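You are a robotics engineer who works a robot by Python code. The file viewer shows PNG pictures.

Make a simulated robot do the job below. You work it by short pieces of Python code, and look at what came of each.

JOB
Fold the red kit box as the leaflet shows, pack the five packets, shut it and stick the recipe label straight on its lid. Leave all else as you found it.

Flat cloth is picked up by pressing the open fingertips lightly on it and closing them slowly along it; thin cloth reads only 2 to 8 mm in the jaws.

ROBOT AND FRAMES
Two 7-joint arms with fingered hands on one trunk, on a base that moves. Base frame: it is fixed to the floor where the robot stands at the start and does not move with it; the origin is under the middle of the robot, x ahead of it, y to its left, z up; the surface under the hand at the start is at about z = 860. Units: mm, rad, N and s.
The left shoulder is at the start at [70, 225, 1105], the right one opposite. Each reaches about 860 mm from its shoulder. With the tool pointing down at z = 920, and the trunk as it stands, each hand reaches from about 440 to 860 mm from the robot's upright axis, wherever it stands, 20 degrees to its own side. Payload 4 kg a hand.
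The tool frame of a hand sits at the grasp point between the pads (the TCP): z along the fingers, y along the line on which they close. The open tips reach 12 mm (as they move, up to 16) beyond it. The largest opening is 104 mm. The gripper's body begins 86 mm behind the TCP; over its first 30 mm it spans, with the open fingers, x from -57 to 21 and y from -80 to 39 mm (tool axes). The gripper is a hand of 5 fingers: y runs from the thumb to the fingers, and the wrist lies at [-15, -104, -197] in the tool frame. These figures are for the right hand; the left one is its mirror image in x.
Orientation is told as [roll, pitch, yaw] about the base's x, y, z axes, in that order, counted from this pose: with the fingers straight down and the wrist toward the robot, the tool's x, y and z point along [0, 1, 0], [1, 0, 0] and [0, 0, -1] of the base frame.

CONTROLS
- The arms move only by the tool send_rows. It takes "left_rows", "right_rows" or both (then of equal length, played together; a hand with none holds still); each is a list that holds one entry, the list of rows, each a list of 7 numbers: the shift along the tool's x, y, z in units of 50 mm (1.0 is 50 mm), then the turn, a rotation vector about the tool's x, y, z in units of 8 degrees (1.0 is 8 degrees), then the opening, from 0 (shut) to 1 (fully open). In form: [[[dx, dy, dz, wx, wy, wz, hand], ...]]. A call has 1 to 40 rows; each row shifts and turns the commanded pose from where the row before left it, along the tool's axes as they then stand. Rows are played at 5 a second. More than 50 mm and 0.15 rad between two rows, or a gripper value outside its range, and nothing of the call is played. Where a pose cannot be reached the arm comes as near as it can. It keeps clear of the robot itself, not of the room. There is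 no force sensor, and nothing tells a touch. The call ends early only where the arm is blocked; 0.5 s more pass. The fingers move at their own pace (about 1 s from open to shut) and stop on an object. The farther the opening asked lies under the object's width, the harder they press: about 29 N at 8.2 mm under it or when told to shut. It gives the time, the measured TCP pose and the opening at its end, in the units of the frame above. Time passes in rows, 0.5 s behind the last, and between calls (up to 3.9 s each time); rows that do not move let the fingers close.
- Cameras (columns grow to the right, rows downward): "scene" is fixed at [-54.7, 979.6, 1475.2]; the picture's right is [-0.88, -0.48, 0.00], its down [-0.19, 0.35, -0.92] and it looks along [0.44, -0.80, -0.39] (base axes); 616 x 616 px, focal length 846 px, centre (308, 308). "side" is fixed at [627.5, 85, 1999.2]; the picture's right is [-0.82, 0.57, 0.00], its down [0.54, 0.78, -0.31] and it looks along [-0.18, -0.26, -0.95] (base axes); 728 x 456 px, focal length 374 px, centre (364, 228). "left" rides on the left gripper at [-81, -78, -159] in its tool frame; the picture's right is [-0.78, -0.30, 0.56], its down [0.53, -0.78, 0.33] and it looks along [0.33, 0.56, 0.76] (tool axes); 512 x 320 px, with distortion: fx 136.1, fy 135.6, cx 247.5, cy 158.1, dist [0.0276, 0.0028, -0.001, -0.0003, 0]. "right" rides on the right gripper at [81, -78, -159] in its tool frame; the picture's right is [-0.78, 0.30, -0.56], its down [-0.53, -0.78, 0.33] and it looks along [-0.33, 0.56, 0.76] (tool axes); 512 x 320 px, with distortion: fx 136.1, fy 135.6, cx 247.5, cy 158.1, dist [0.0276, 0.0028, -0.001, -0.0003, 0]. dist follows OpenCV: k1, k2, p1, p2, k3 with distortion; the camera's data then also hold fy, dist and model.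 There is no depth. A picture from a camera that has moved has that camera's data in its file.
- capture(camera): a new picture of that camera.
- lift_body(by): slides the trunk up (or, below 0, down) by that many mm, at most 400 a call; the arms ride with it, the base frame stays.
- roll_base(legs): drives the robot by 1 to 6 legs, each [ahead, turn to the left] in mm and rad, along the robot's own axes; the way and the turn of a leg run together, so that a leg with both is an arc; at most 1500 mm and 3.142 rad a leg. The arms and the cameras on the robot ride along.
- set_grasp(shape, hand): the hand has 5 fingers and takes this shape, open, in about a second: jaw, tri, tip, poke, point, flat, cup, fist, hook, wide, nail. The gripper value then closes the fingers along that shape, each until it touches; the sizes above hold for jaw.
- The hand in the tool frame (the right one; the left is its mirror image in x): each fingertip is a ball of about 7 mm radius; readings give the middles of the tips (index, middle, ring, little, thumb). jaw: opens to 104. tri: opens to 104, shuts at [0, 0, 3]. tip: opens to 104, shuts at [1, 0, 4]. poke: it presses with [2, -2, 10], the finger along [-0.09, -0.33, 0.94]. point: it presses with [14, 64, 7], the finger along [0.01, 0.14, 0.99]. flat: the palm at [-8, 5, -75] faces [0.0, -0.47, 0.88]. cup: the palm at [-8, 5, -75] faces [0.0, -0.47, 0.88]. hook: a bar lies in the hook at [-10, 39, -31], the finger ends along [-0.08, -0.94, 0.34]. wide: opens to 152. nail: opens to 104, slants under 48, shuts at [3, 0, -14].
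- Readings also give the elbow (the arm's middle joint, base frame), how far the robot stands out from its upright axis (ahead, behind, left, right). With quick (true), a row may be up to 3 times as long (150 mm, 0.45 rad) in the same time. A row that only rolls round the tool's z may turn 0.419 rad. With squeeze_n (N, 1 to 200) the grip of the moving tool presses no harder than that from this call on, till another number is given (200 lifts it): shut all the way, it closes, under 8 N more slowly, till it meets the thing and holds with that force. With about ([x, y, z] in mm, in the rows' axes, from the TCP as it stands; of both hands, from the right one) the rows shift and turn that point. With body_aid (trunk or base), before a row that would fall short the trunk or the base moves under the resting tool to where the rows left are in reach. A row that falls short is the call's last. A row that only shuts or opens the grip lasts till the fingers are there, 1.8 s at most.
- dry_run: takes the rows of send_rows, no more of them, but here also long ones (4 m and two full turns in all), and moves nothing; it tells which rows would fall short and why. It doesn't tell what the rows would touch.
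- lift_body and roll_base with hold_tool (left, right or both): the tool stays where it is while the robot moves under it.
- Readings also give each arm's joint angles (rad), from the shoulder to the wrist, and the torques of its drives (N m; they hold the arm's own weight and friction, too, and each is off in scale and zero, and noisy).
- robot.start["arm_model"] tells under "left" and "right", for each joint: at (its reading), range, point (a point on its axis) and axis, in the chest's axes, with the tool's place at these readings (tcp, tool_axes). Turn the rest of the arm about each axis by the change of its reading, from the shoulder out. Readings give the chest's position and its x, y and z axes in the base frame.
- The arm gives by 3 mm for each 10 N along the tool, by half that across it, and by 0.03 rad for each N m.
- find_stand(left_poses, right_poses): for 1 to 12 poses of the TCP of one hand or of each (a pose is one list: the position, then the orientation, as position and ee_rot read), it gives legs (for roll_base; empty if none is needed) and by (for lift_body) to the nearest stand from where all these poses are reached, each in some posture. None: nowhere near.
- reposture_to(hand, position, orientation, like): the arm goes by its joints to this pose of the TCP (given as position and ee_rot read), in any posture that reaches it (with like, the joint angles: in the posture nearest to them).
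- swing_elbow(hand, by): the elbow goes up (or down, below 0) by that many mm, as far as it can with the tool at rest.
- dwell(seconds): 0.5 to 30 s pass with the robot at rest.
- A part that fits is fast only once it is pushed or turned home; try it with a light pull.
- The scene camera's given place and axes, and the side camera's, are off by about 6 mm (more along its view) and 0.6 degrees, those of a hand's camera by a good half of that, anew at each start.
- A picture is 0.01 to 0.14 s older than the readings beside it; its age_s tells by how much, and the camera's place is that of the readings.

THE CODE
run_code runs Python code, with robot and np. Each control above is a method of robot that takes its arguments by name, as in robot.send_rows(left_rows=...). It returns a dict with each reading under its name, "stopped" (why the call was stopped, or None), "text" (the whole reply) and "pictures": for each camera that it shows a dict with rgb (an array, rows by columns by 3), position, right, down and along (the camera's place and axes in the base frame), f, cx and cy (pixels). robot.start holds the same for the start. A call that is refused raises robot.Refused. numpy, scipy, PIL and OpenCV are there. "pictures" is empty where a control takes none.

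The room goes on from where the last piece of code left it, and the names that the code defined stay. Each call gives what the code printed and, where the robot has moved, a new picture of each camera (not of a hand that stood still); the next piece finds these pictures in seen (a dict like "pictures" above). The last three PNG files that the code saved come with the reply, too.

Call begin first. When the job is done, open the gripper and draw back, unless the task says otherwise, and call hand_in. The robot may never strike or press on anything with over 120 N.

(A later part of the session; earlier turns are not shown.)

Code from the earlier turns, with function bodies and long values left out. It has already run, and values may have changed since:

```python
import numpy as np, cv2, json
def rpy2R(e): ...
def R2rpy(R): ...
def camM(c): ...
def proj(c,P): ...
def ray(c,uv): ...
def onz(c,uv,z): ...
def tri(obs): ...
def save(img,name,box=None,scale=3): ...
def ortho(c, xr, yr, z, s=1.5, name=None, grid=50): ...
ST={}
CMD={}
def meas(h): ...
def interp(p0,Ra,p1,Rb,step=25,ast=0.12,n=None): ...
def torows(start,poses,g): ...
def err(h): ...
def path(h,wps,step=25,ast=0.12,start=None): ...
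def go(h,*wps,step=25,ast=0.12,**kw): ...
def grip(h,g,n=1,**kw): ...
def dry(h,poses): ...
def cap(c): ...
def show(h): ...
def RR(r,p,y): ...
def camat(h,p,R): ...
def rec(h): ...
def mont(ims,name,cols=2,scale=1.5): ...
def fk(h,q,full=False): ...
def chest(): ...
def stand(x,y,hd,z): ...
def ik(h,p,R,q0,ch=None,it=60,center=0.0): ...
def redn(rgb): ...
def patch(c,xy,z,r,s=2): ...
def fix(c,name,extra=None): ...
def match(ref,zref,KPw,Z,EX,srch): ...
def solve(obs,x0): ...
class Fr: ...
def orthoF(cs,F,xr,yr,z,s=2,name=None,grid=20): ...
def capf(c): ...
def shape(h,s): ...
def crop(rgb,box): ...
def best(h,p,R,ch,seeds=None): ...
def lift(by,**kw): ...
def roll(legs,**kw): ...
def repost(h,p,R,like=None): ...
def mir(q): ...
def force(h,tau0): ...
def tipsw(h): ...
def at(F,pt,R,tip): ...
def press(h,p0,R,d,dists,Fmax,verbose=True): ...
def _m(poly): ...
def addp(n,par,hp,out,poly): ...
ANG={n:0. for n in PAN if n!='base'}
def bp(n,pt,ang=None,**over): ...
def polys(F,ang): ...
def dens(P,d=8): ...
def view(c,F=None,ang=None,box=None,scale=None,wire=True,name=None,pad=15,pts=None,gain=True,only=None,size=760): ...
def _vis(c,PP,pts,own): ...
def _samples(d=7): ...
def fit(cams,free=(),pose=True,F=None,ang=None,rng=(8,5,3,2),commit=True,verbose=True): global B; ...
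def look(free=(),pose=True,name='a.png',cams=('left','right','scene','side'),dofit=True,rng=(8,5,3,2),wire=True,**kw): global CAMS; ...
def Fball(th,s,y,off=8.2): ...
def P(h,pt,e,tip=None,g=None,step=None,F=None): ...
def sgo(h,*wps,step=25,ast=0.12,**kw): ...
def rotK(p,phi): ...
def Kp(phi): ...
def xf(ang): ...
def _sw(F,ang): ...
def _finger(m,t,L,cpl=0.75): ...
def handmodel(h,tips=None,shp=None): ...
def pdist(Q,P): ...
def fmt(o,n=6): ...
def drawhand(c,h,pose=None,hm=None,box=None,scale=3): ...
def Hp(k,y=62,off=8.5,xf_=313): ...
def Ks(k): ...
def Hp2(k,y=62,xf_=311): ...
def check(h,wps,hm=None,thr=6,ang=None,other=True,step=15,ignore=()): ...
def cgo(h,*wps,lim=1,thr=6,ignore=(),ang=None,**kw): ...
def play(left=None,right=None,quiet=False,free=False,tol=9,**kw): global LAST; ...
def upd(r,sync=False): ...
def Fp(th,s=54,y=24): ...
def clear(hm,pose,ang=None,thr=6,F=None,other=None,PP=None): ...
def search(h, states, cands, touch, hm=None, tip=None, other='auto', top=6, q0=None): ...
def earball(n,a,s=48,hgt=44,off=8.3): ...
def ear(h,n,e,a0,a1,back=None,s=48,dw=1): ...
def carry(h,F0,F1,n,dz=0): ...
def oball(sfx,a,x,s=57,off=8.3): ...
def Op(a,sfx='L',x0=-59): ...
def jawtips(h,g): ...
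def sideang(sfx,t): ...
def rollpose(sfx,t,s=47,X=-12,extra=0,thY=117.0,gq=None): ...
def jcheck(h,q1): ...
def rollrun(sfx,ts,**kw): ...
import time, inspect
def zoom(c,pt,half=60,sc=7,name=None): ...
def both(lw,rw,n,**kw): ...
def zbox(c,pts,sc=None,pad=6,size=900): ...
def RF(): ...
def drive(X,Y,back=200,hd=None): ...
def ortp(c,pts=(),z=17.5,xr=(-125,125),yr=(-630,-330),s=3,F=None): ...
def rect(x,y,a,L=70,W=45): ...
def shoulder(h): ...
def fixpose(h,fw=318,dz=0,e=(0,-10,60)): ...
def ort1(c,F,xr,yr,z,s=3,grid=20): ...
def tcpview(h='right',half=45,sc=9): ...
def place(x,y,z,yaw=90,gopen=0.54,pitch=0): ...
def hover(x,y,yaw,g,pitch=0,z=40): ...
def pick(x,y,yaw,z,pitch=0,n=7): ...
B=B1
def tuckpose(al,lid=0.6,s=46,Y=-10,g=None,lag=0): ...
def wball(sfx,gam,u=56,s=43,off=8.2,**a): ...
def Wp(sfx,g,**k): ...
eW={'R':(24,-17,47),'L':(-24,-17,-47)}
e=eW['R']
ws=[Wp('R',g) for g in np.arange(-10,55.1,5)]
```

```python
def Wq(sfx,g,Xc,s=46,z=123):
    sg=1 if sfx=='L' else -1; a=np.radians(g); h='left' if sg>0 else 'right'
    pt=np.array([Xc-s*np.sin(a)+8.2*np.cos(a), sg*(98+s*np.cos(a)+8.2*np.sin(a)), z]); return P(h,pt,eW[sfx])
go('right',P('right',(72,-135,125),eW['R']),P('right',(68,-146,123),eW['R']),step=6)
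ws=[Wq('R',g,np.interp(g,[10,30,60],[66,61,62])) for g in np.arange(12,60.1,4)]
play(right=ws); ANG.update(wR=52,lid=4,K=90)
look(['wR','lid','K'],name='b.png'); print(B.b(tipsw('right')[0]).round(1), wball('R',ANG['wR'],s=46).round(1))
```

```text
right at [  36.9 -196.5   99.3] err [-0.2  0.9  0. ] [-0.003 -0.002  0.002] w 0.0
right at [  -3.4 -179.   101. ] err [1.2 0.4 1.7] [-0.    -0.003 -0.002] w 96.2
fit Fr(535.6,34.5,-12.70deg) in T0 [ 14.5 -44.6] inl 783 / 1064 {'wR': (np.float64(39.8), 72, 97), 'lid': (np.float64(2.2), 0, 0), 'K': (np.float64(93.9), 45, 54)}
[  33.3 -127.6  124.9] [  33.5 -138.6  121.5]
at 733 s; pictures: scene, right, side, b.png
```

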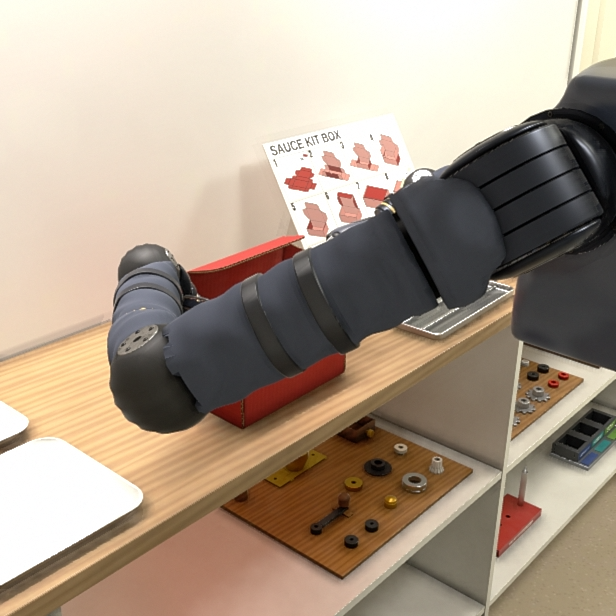

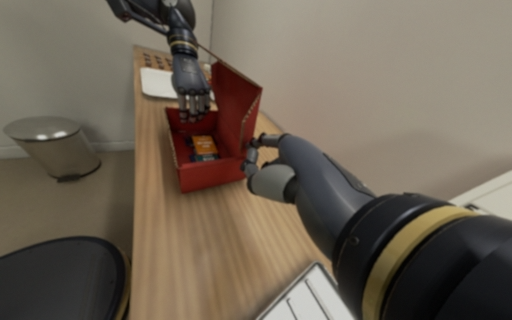

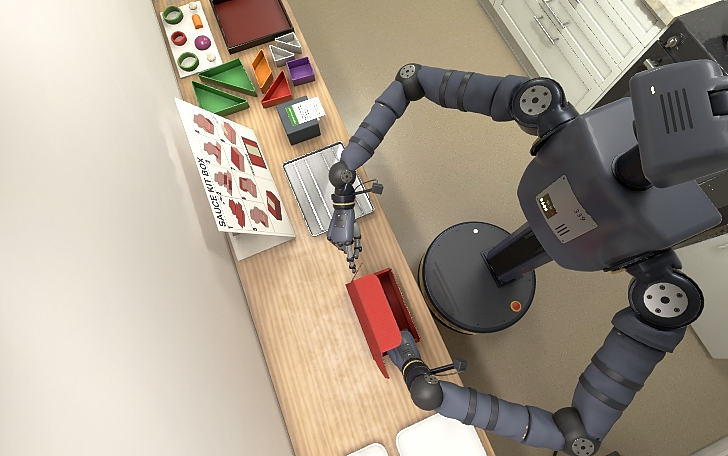

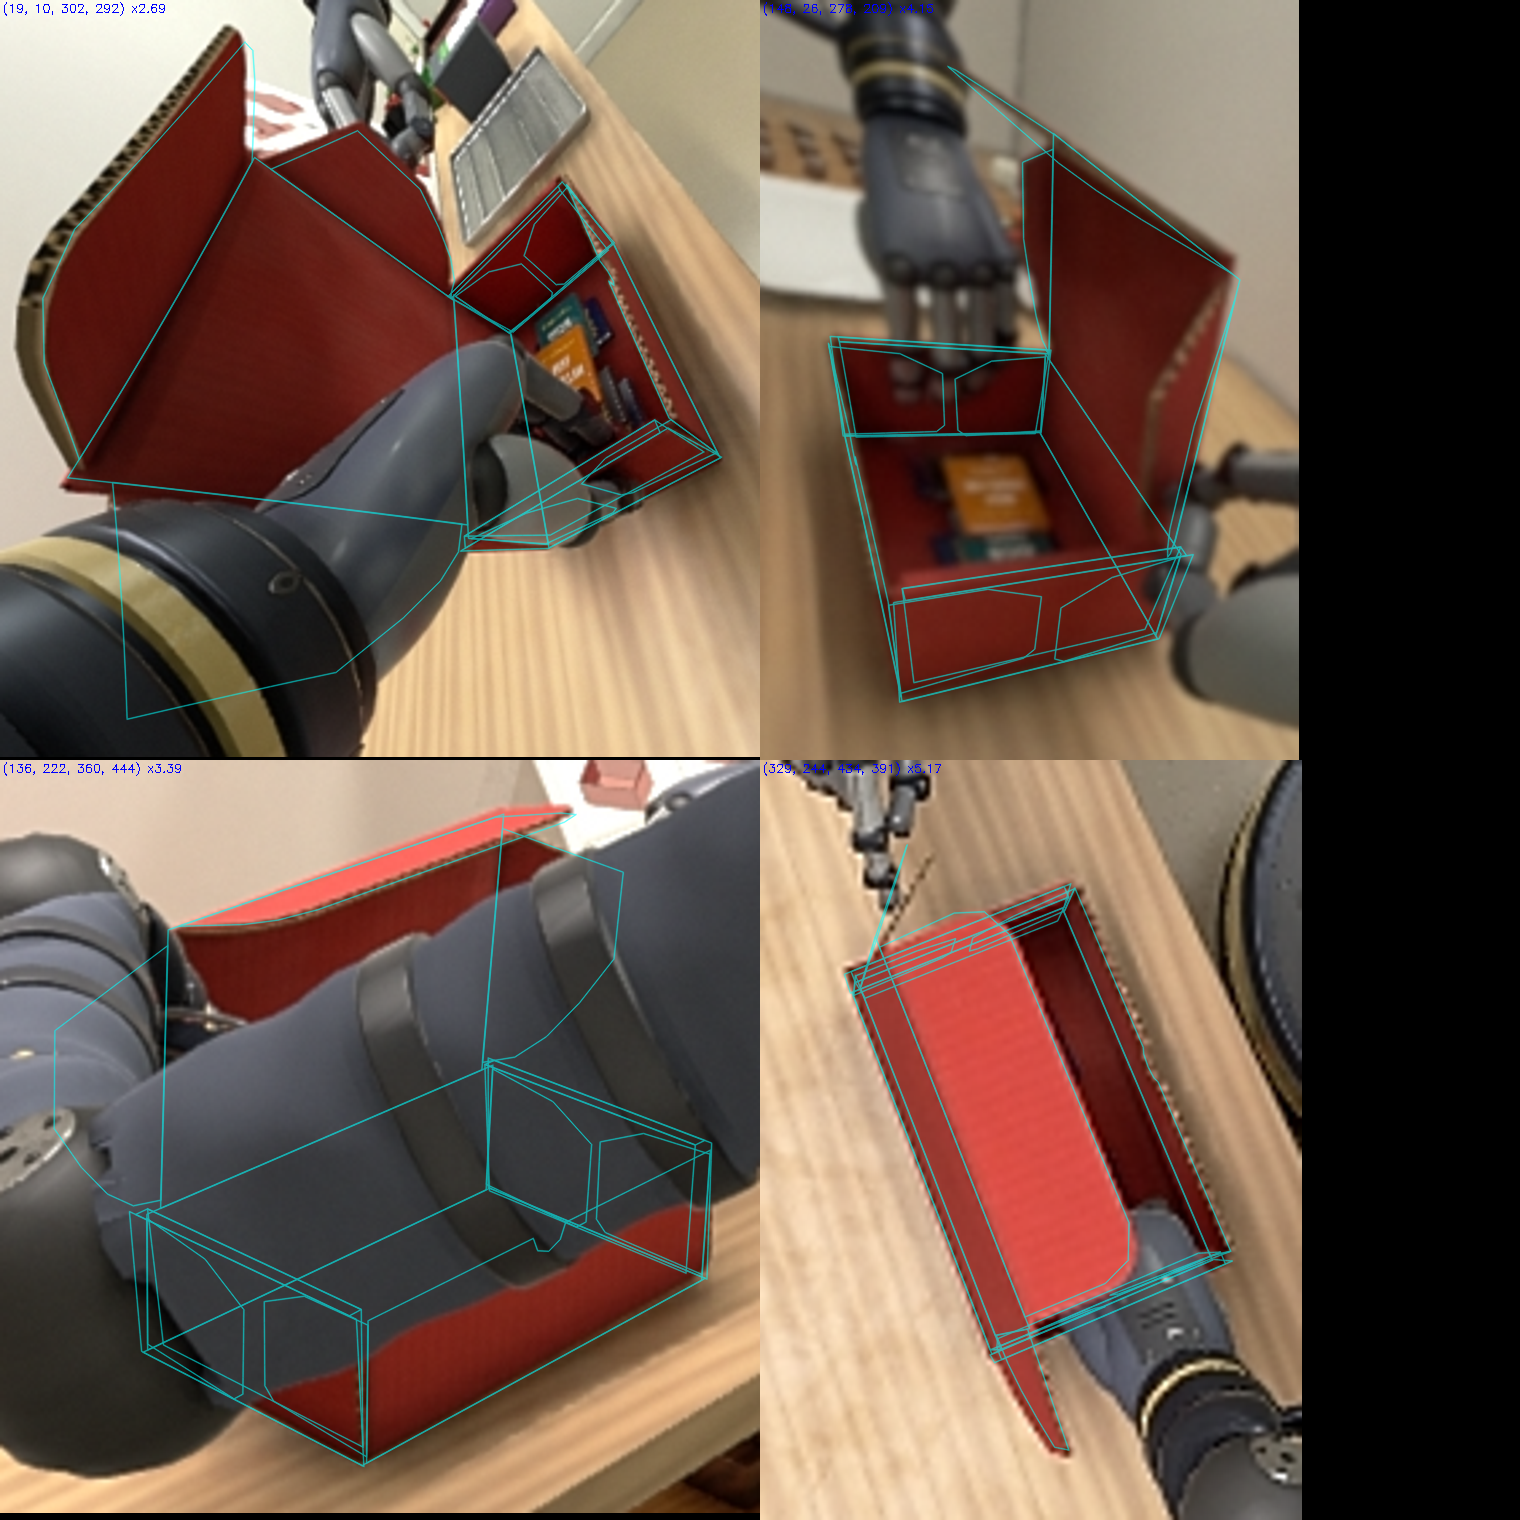

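```python
ws=[Wq('R',g,np.interp(g,[60,100],[60,64]),s=45,z=np.interp(g,[60,100],[122,117])) for g in np.arange(64,104.1,4)]
play(right=ws); ANG.update(wR=98,lid=2,K=88)
look(['wR','lid','K'],name='b.png'); print(B.b(tipsw('right')[0]).round(1), wball('R',ANG['wR'],s=46).round(1))
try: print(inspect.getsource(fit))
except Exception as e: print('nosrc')
```

```text
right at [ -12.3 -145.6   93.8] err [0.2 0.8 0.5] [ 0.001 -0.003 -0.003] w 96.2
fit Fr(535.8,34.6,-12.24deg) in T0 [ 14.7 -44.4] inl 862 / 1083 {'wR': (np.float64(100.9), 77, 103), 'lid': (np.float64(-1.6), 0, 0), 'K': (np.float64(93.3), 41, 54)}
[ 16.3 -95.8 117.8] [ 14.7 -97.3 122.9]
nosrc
at 736 s; pictures: scene, right, side, b.png
```

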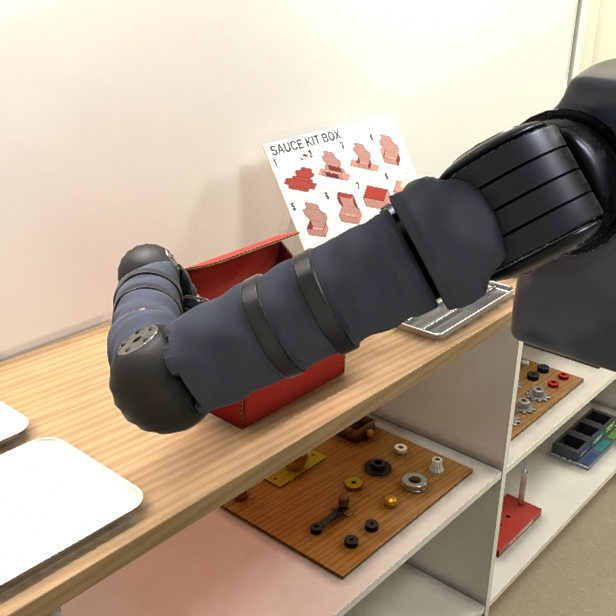

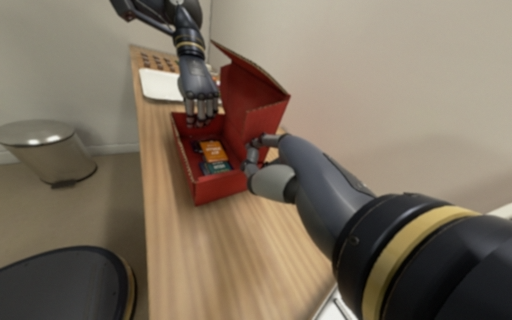

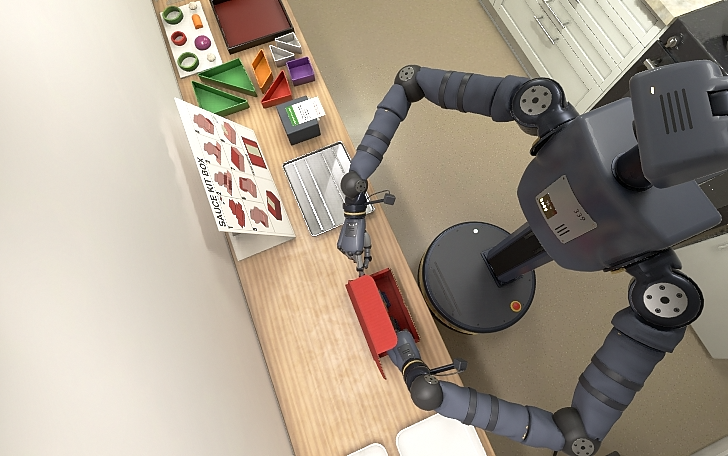

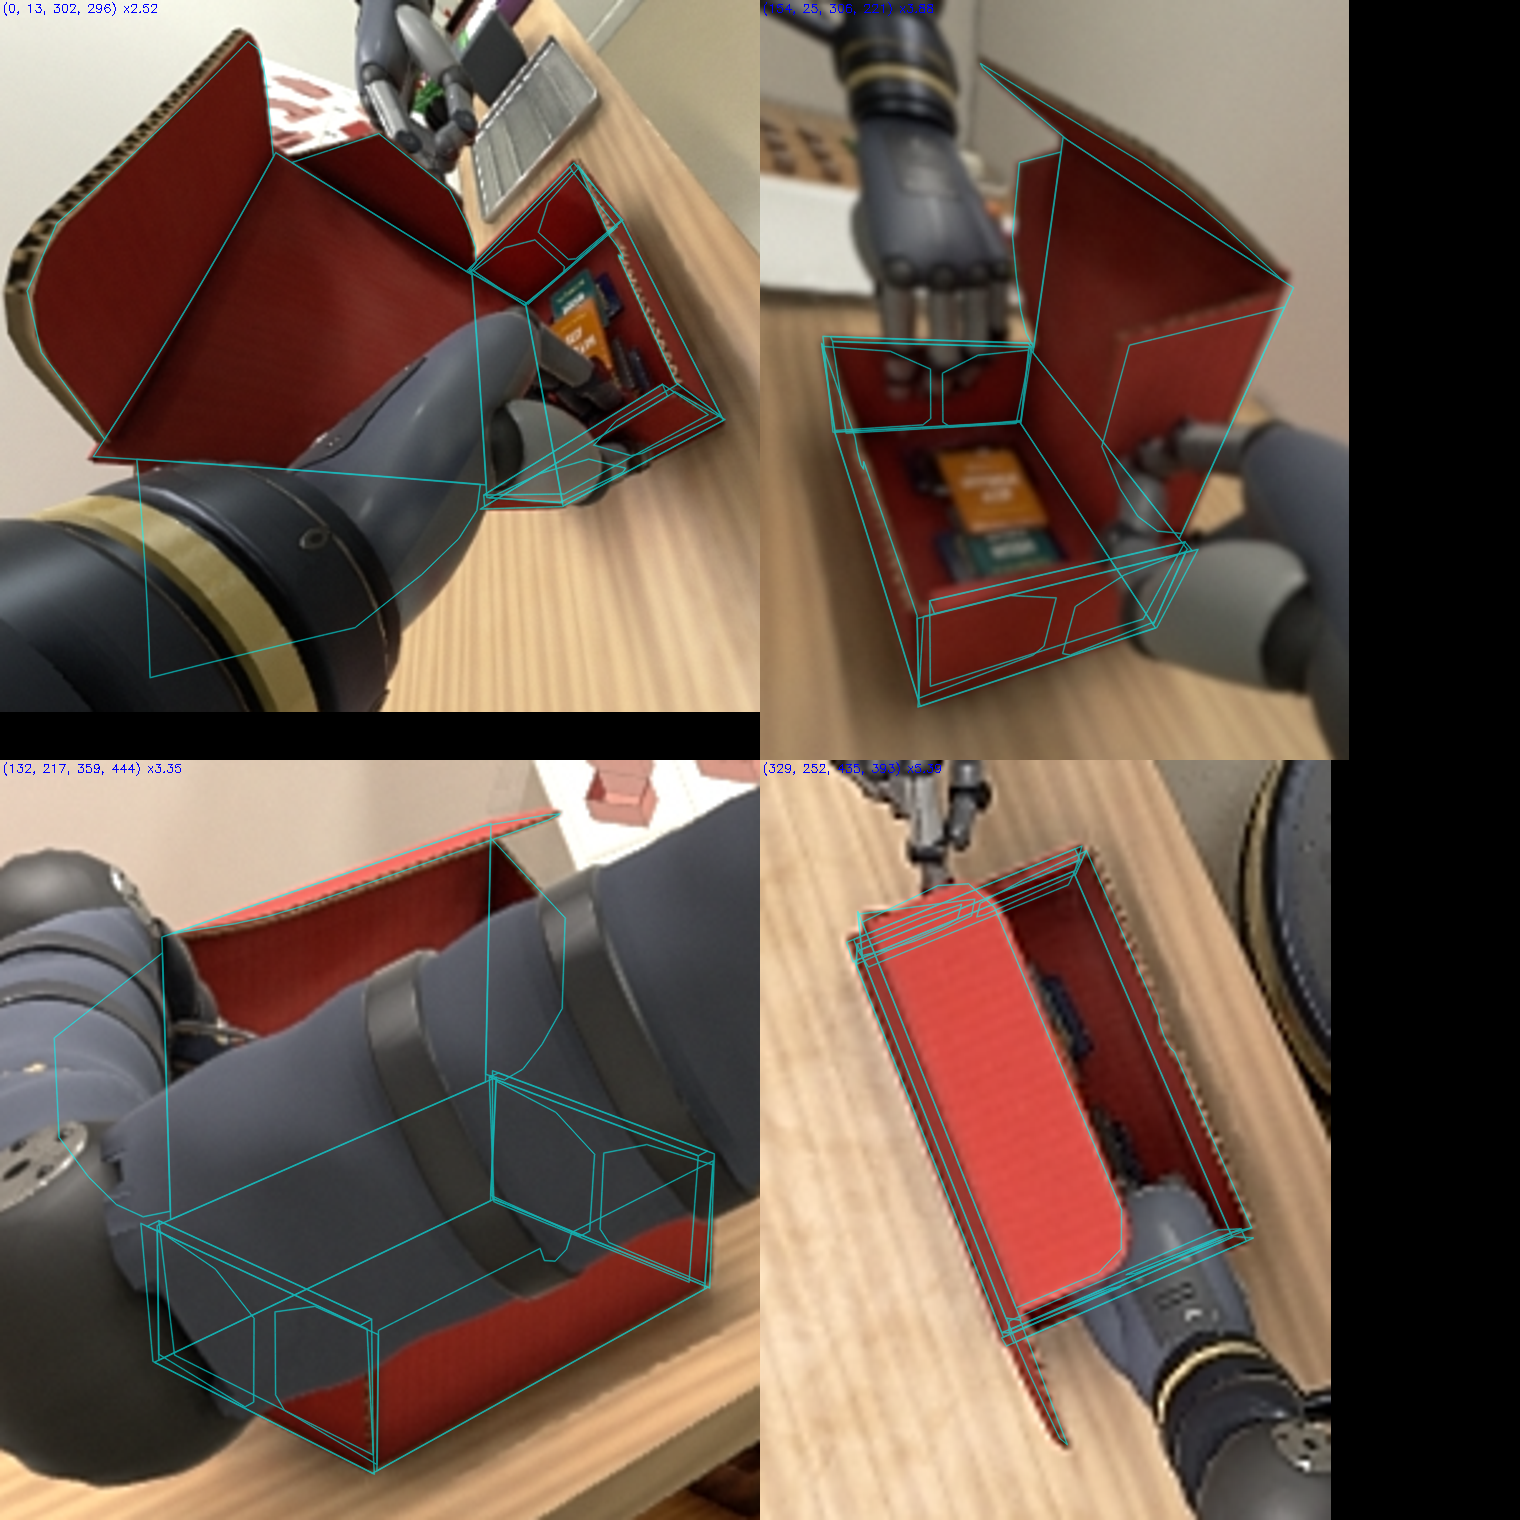

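```python
ws=[Wq('R',g,65,s=45,z=np.interp(g,[60,100],[121,117])) for g in np.arange(98,45,-7)]
play(right=ws)
go('right',P('right',(40,-175,135),eW['R']),free=True); ANG.update(wR=68,lid=4,K=87)
look(['wR','lid','K','tuck'],name='b.png'); print(ANG)
```

```text
right at [   7.2 -186.1   97.8] err [ 1.7 -1.1  0.5] [ 0.002 -0.005 -0.003] w 96.2
right at [   9.5 -225.3  109.6] err [ 0.4  1.  -1.7] [ 0.004 -0.005 -0.001] w 96.2
fit Fr(537.6,34.7,-11.65deg) in T0 [ 16.4 -44.1] inl 933 / 1082 {'wR': (np.float64(68.8), 116, 124), 'lid': (np.float64(0.2), 0, 0), 'K': (np.float64(91.0), 49, 52), 'tuck': (np.float64(67.1), 164, 193)}
{'F': 87.8, 'K': np.float64(90.97457121475655), 'lid': np.float64(0.22768219179022384), 'tuck': np.float64(67.08245916133686), 'feL': np.float64(91.79435597922559), 'keL': np.float64(88.62203994375442), 'wL': 0, 'oL': np.float64(88.10248760564266), 'rL': 90, 'iL': 90, 'feR': np.float64(92.06244410647001), 'keR': np.float64(88.23494390043645), 'wR': np.float64(68.84155135943001), 'oR': np.float64(89.87761401344626), 'rR': 90, 'iR': 90, 'tilt': 0}
at 738 s; pictures: scene, right, side, b.png
```

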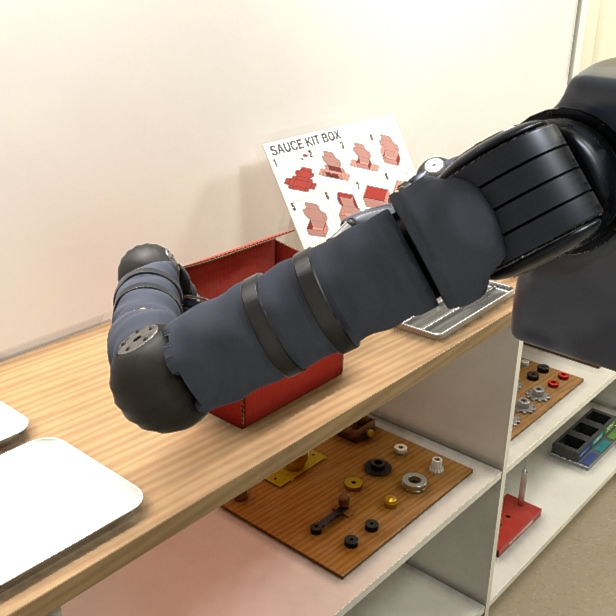

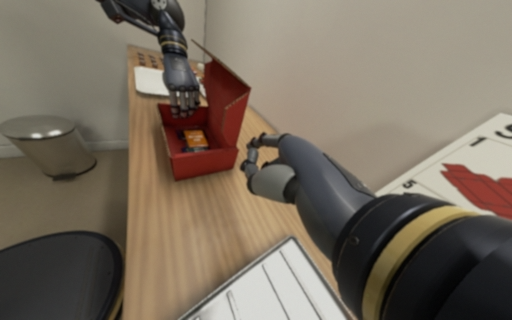

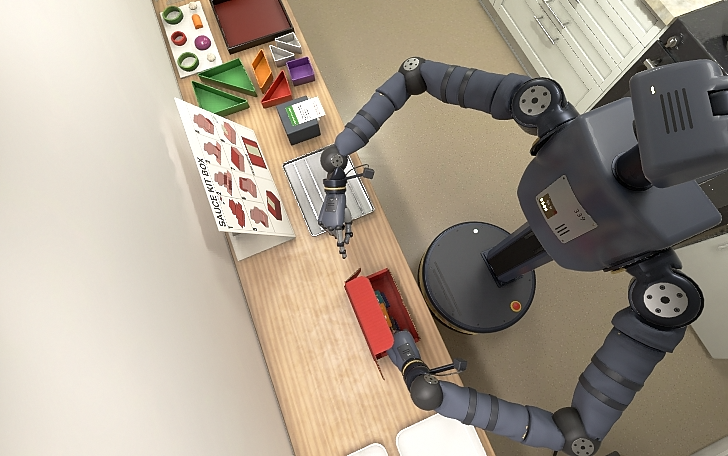

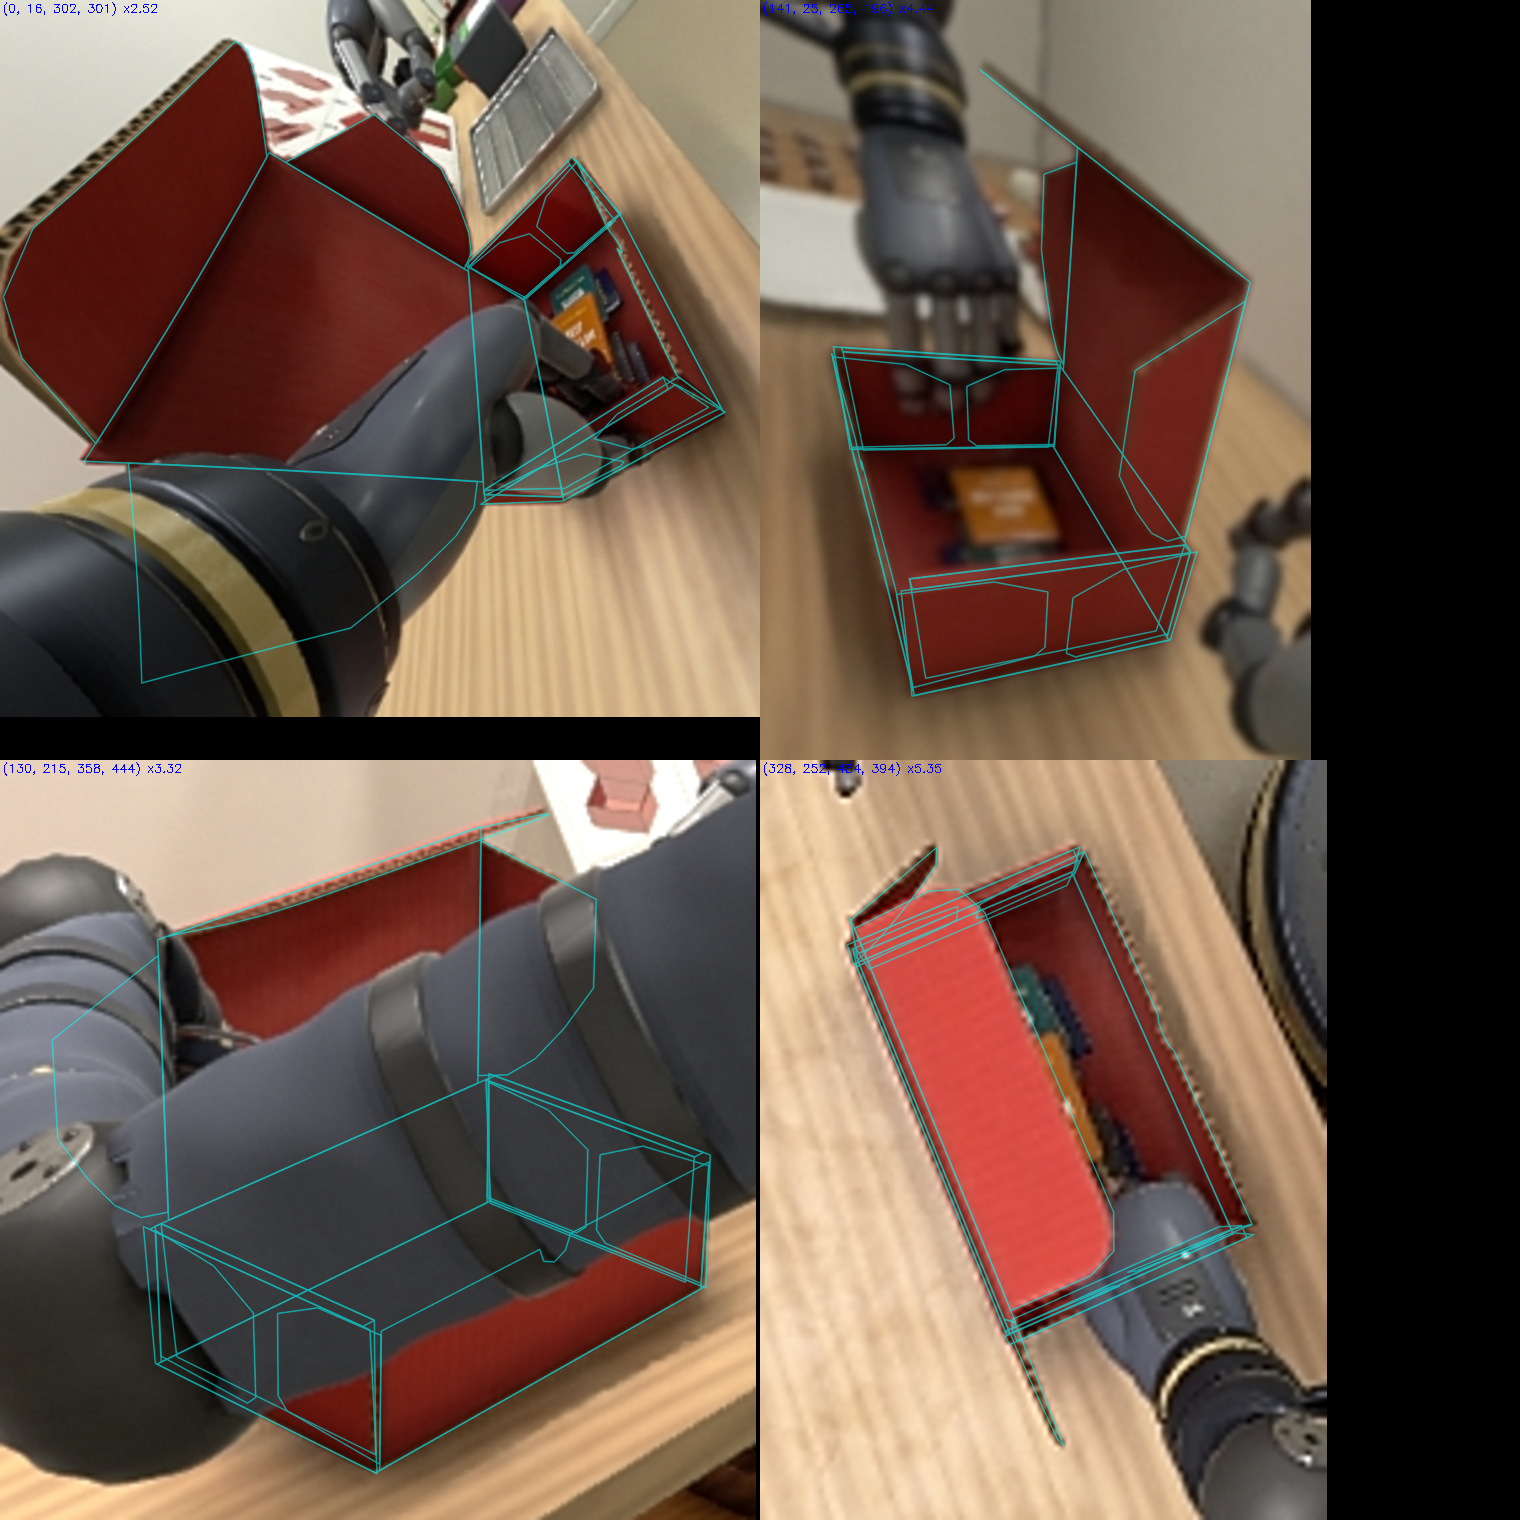

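```python
sgo('right',(B.w([-60,-215,150]),B.r(0,-5,75),1.0),free=True)
shape('right','jaw'); grip('right',0.35)
Rh=B.r(0,0,88)
for X in (-38,-42,-45):
    print(X); check('right',[(B.w([X-8,-112,110]),Rh,0.35),(B.w([X,-105,85]),Rh,0.35),(B.w([X,-105,36]),Rh,0.35)],thr=14)
```

```text
right at [ -59.7 -214.6  150.5] err [0.3 0.4 0.5] [-0.009 -0.002  0.   ] w 96.2
right at [ -59.2 -214.6  150.4] err [0.8 0.3 0.3] [-0.003  0.    -0.001] w 34.8
-38
right clearance: palm/wR:-5@11 lit2/wR:7@4 lit1/wR:7@5 lit3/wR:7@4 palm/tuck:12@7 wrist/wR:12@13 mid3/iR:13@11 mid3/rR:13@10
-42
right clearance: palm/wR:-1@11 lit2/wR:9@4 lit1/wR:9@4 lit3/wR:10@4 idx2/F:12@13 idx3/F:12@13 idx1/F:12@13 mid3/iR:13@11
-45
right clearance: palm/wR:2@11 idx2/F:9@13 idx3/F:9@13 idx1/F:9@13 lit2/wR:11@4 lit1/wR:11@4 lit3/wR:12@4 mid3/iR:13@11
at 743 s; pictures: scene, right, side
```

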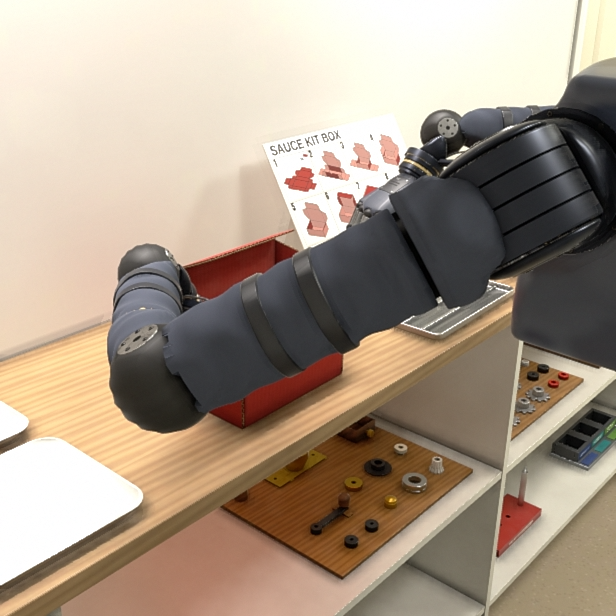

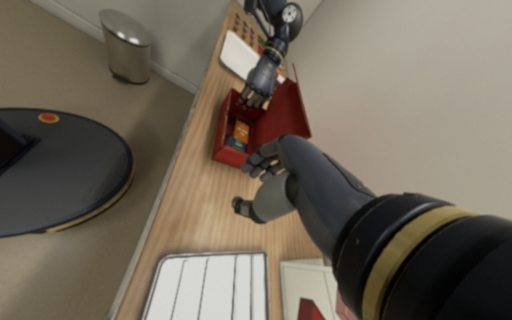

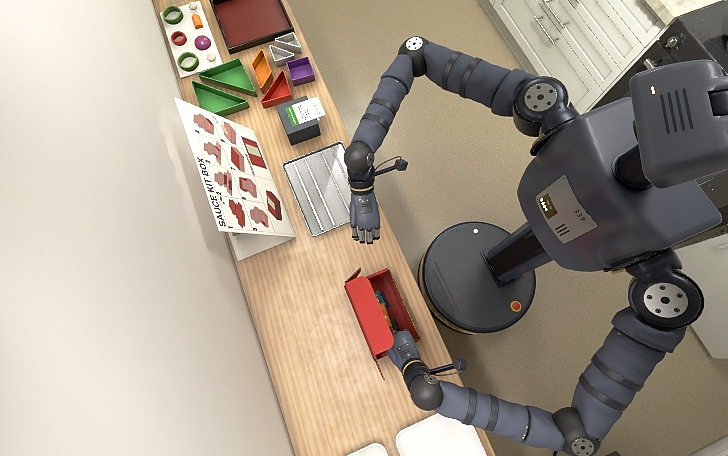

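```python
Rh=B.r(-13,0,88)
cgo('right',(B.w([-55,-112,112]),Rh,0.35),(B.w([-45,-105,88]),Rh,0.35),(B.w([-37,-105,62]),Rh,0.35),thr=12,free=True)
check('right',[(B.w([-33,-105,42]),Rh,0.35)],thr=14)
go('right',(B.w([-34,-105,43]),Rh,0.35),step=10)
grip('right',0.0,4,squeeze_n=200)
go('right',(B.w([-34,-105,37]),Rh,0.0),step=2,tol=15)
print([B.b(t).round(1) for t in tipsw('right')])
p,R=CMD['left']
go('left',(p+[0,0,4],R,0.0),tol=15); grip('left',0.4,3,squeeze_n=200)
p,R=CMD['left']
cgo('left',(B.w([-28,108,95]),R,0.4),(B.w([-50,215,150]),B.r(0,-5,-70),0.4),free=True,lim=-2)
look(['K'],name='b.png')
```

```text
right clearance: ok
right at [ -35.6 -103.1   61.2] err [ 1.3  1.9 -0.8] [ 0.003 -0.    -0.001] w 35.7
right clearance: idx3/iR:13@1 mid3/iR:14@1 th3/oR:14@0 ring3/iR:14@1
right at [ -33.7 -103.5   44.9] err [0.3 1.5 1.9] [ 0.003 -0.003 -0.001] w 35.7
right at [ -34.5 -103.6   44.5] err [-0.5  1.4  1.5] [-0.     0.002  0.01 ] w 0.8
right at [ -34.2 -103.5   44. ] err [-0.2  1.5  7. ] [ 0.004 -0.003  0.009] w 0.8
[array([-39.5, -97.6,  39.2]), array([-22.6, -96.6,  43.3]), array([ -7.3, -96.5,  49.7]), array([  5.3, -96.4,  65.3]), array([ -34.3, -115.2,   41.7])]
left at [-24.  102.3  45.1] err [-1.6 -1.1  1.1] [ 0.001 -0.003 -0.007] w 0.1
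left at [-23.7 101.9  45.4] err [-1.3 -1.6  1.4] [-0.002 -0.004 -0.002] w 41.4
left clearance: ok
left at [-50.  212.6 150.5] err [ 0.1 -2.3  0.5] [ 0.003 -0.001 -0.004] w 41.2
fit Fr(539.7,32.3,-12.17deg) in T0 [ 18.9 -46. ] inl 858 / 978 {'K': (np.float64(90.8), 52, 58)}
at 755 s; pictures: scene, right, left, side, b.png
```

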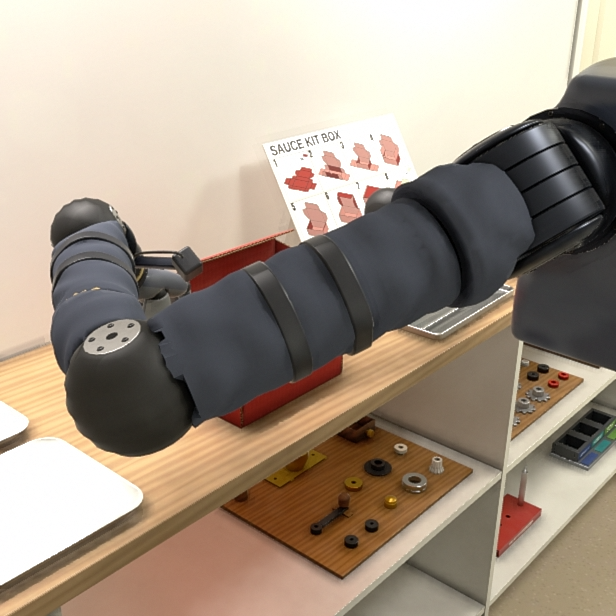

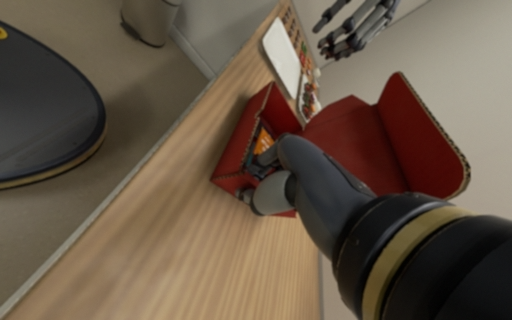

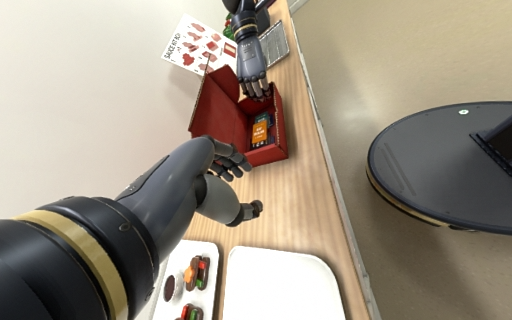

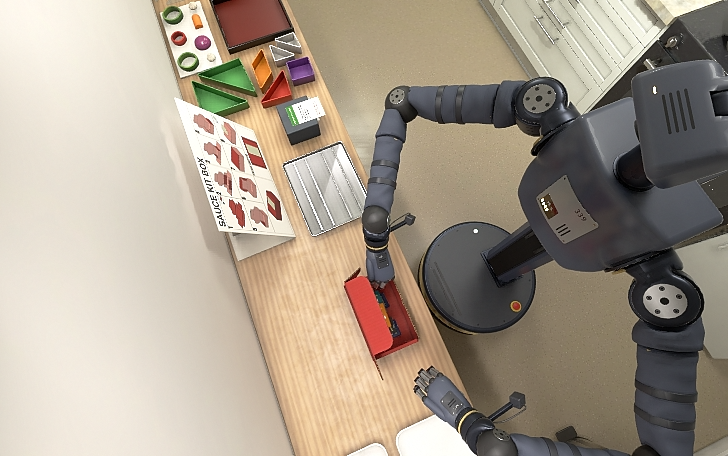

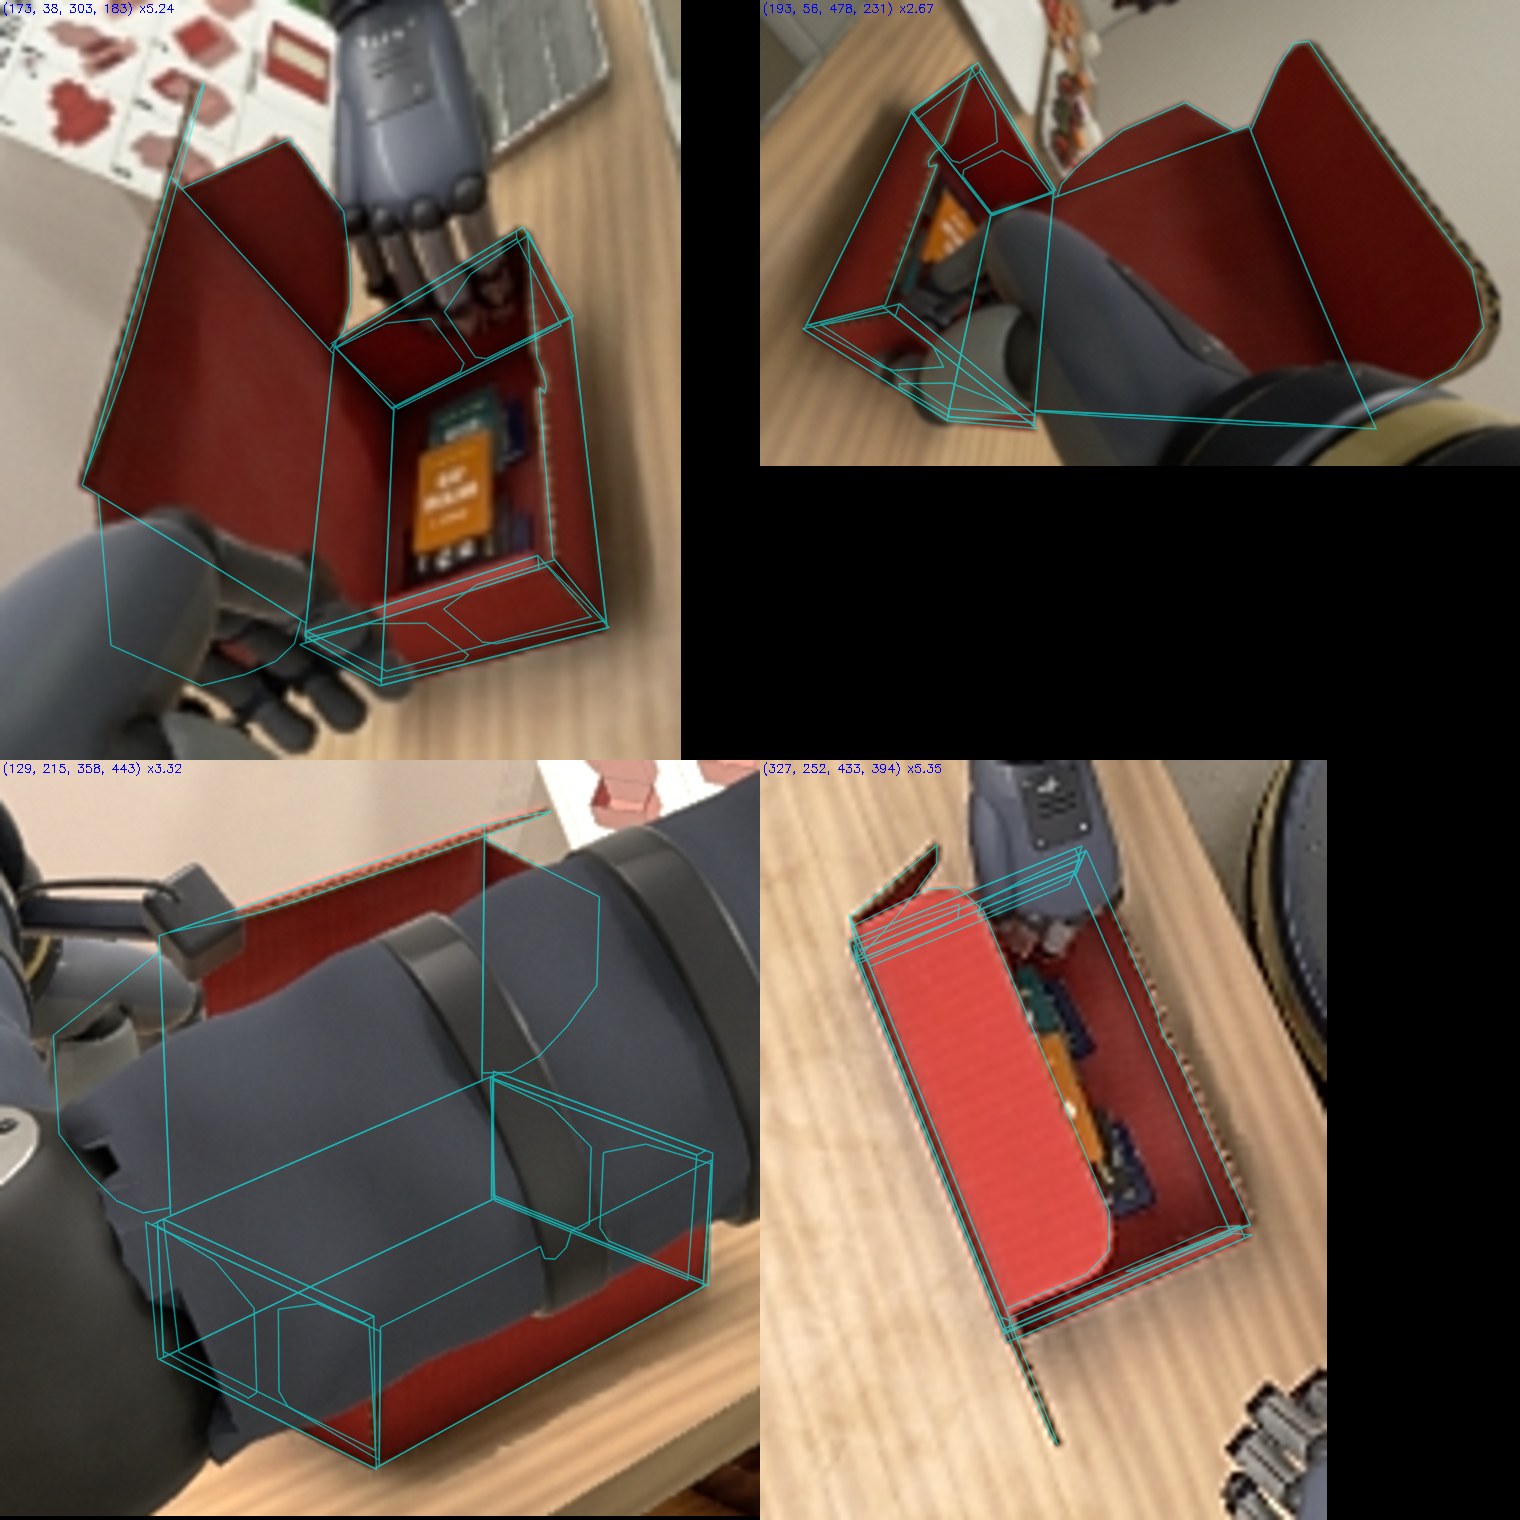

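```python
sgo('left',(B.w([-40,235,165]),B.r(-10,-10,-60),0.4),free=True)
shape('left','point')
e=eW['L']
cgo('left',P('left',(55,195,170),e),P('left',(86,180,130),e),P('left',(88,145,123),e),free=True)
print(np.round(ST['left_joint angles'],2),B.b(tipsw('left')[0]).round(1))
ws=[Wq('L',g,np.interp(g,[-10,0,20,50],[68,66,60,57]),s=46) for g in np.arange(-10,46.1,4)]
print(dry('left',ws+[Wq('L',80,60),Wq('L',106,62)])[:30])
play(left=ws); ANG.update(wL=38,lid=3,K=92)
look(['wL','lid','K'],name='b.png'); print(B.b(tipsw('left')[0]).round(1), wball('L',ANG['wL'],s=46).round(1))
```

```text
left at [-40.9 236.  166.3] err [-0.8  0.9  1.3] [ 0.005 -0.002 -0.003] w 41.2
left clearance: ok
left at [ 56.8 196.3 101.4] err [-0.3 -0.1  2.1] [-0.     0.001  0.001] w 96.2
[ 0.86  0.76 -0.88  1.13 -1.1   1.05  2.29] [ 87.6 145.2 125.5]
every row is in reach
left fin
left at [ -1.1 186.7  98.9] err [-0.2 -0.6 -0.4] [-0.003 -0.003  0.009] w 0.1
fit Fr(536.7,32.6,-9.30deg) in T0 [ 15.9 -46.3] inl 837 / 1077 {'wL': (np.float64(36.4), 93, 133), 'lid': (np.float64(3.7), 0, 0), 'K': (np.float64(93.9), 51, 55)}
[ 39.6 134.9 122.7] [ 34.5 139.9 121. ]
at 763 s; pictures: scene, left, side, b.png
```

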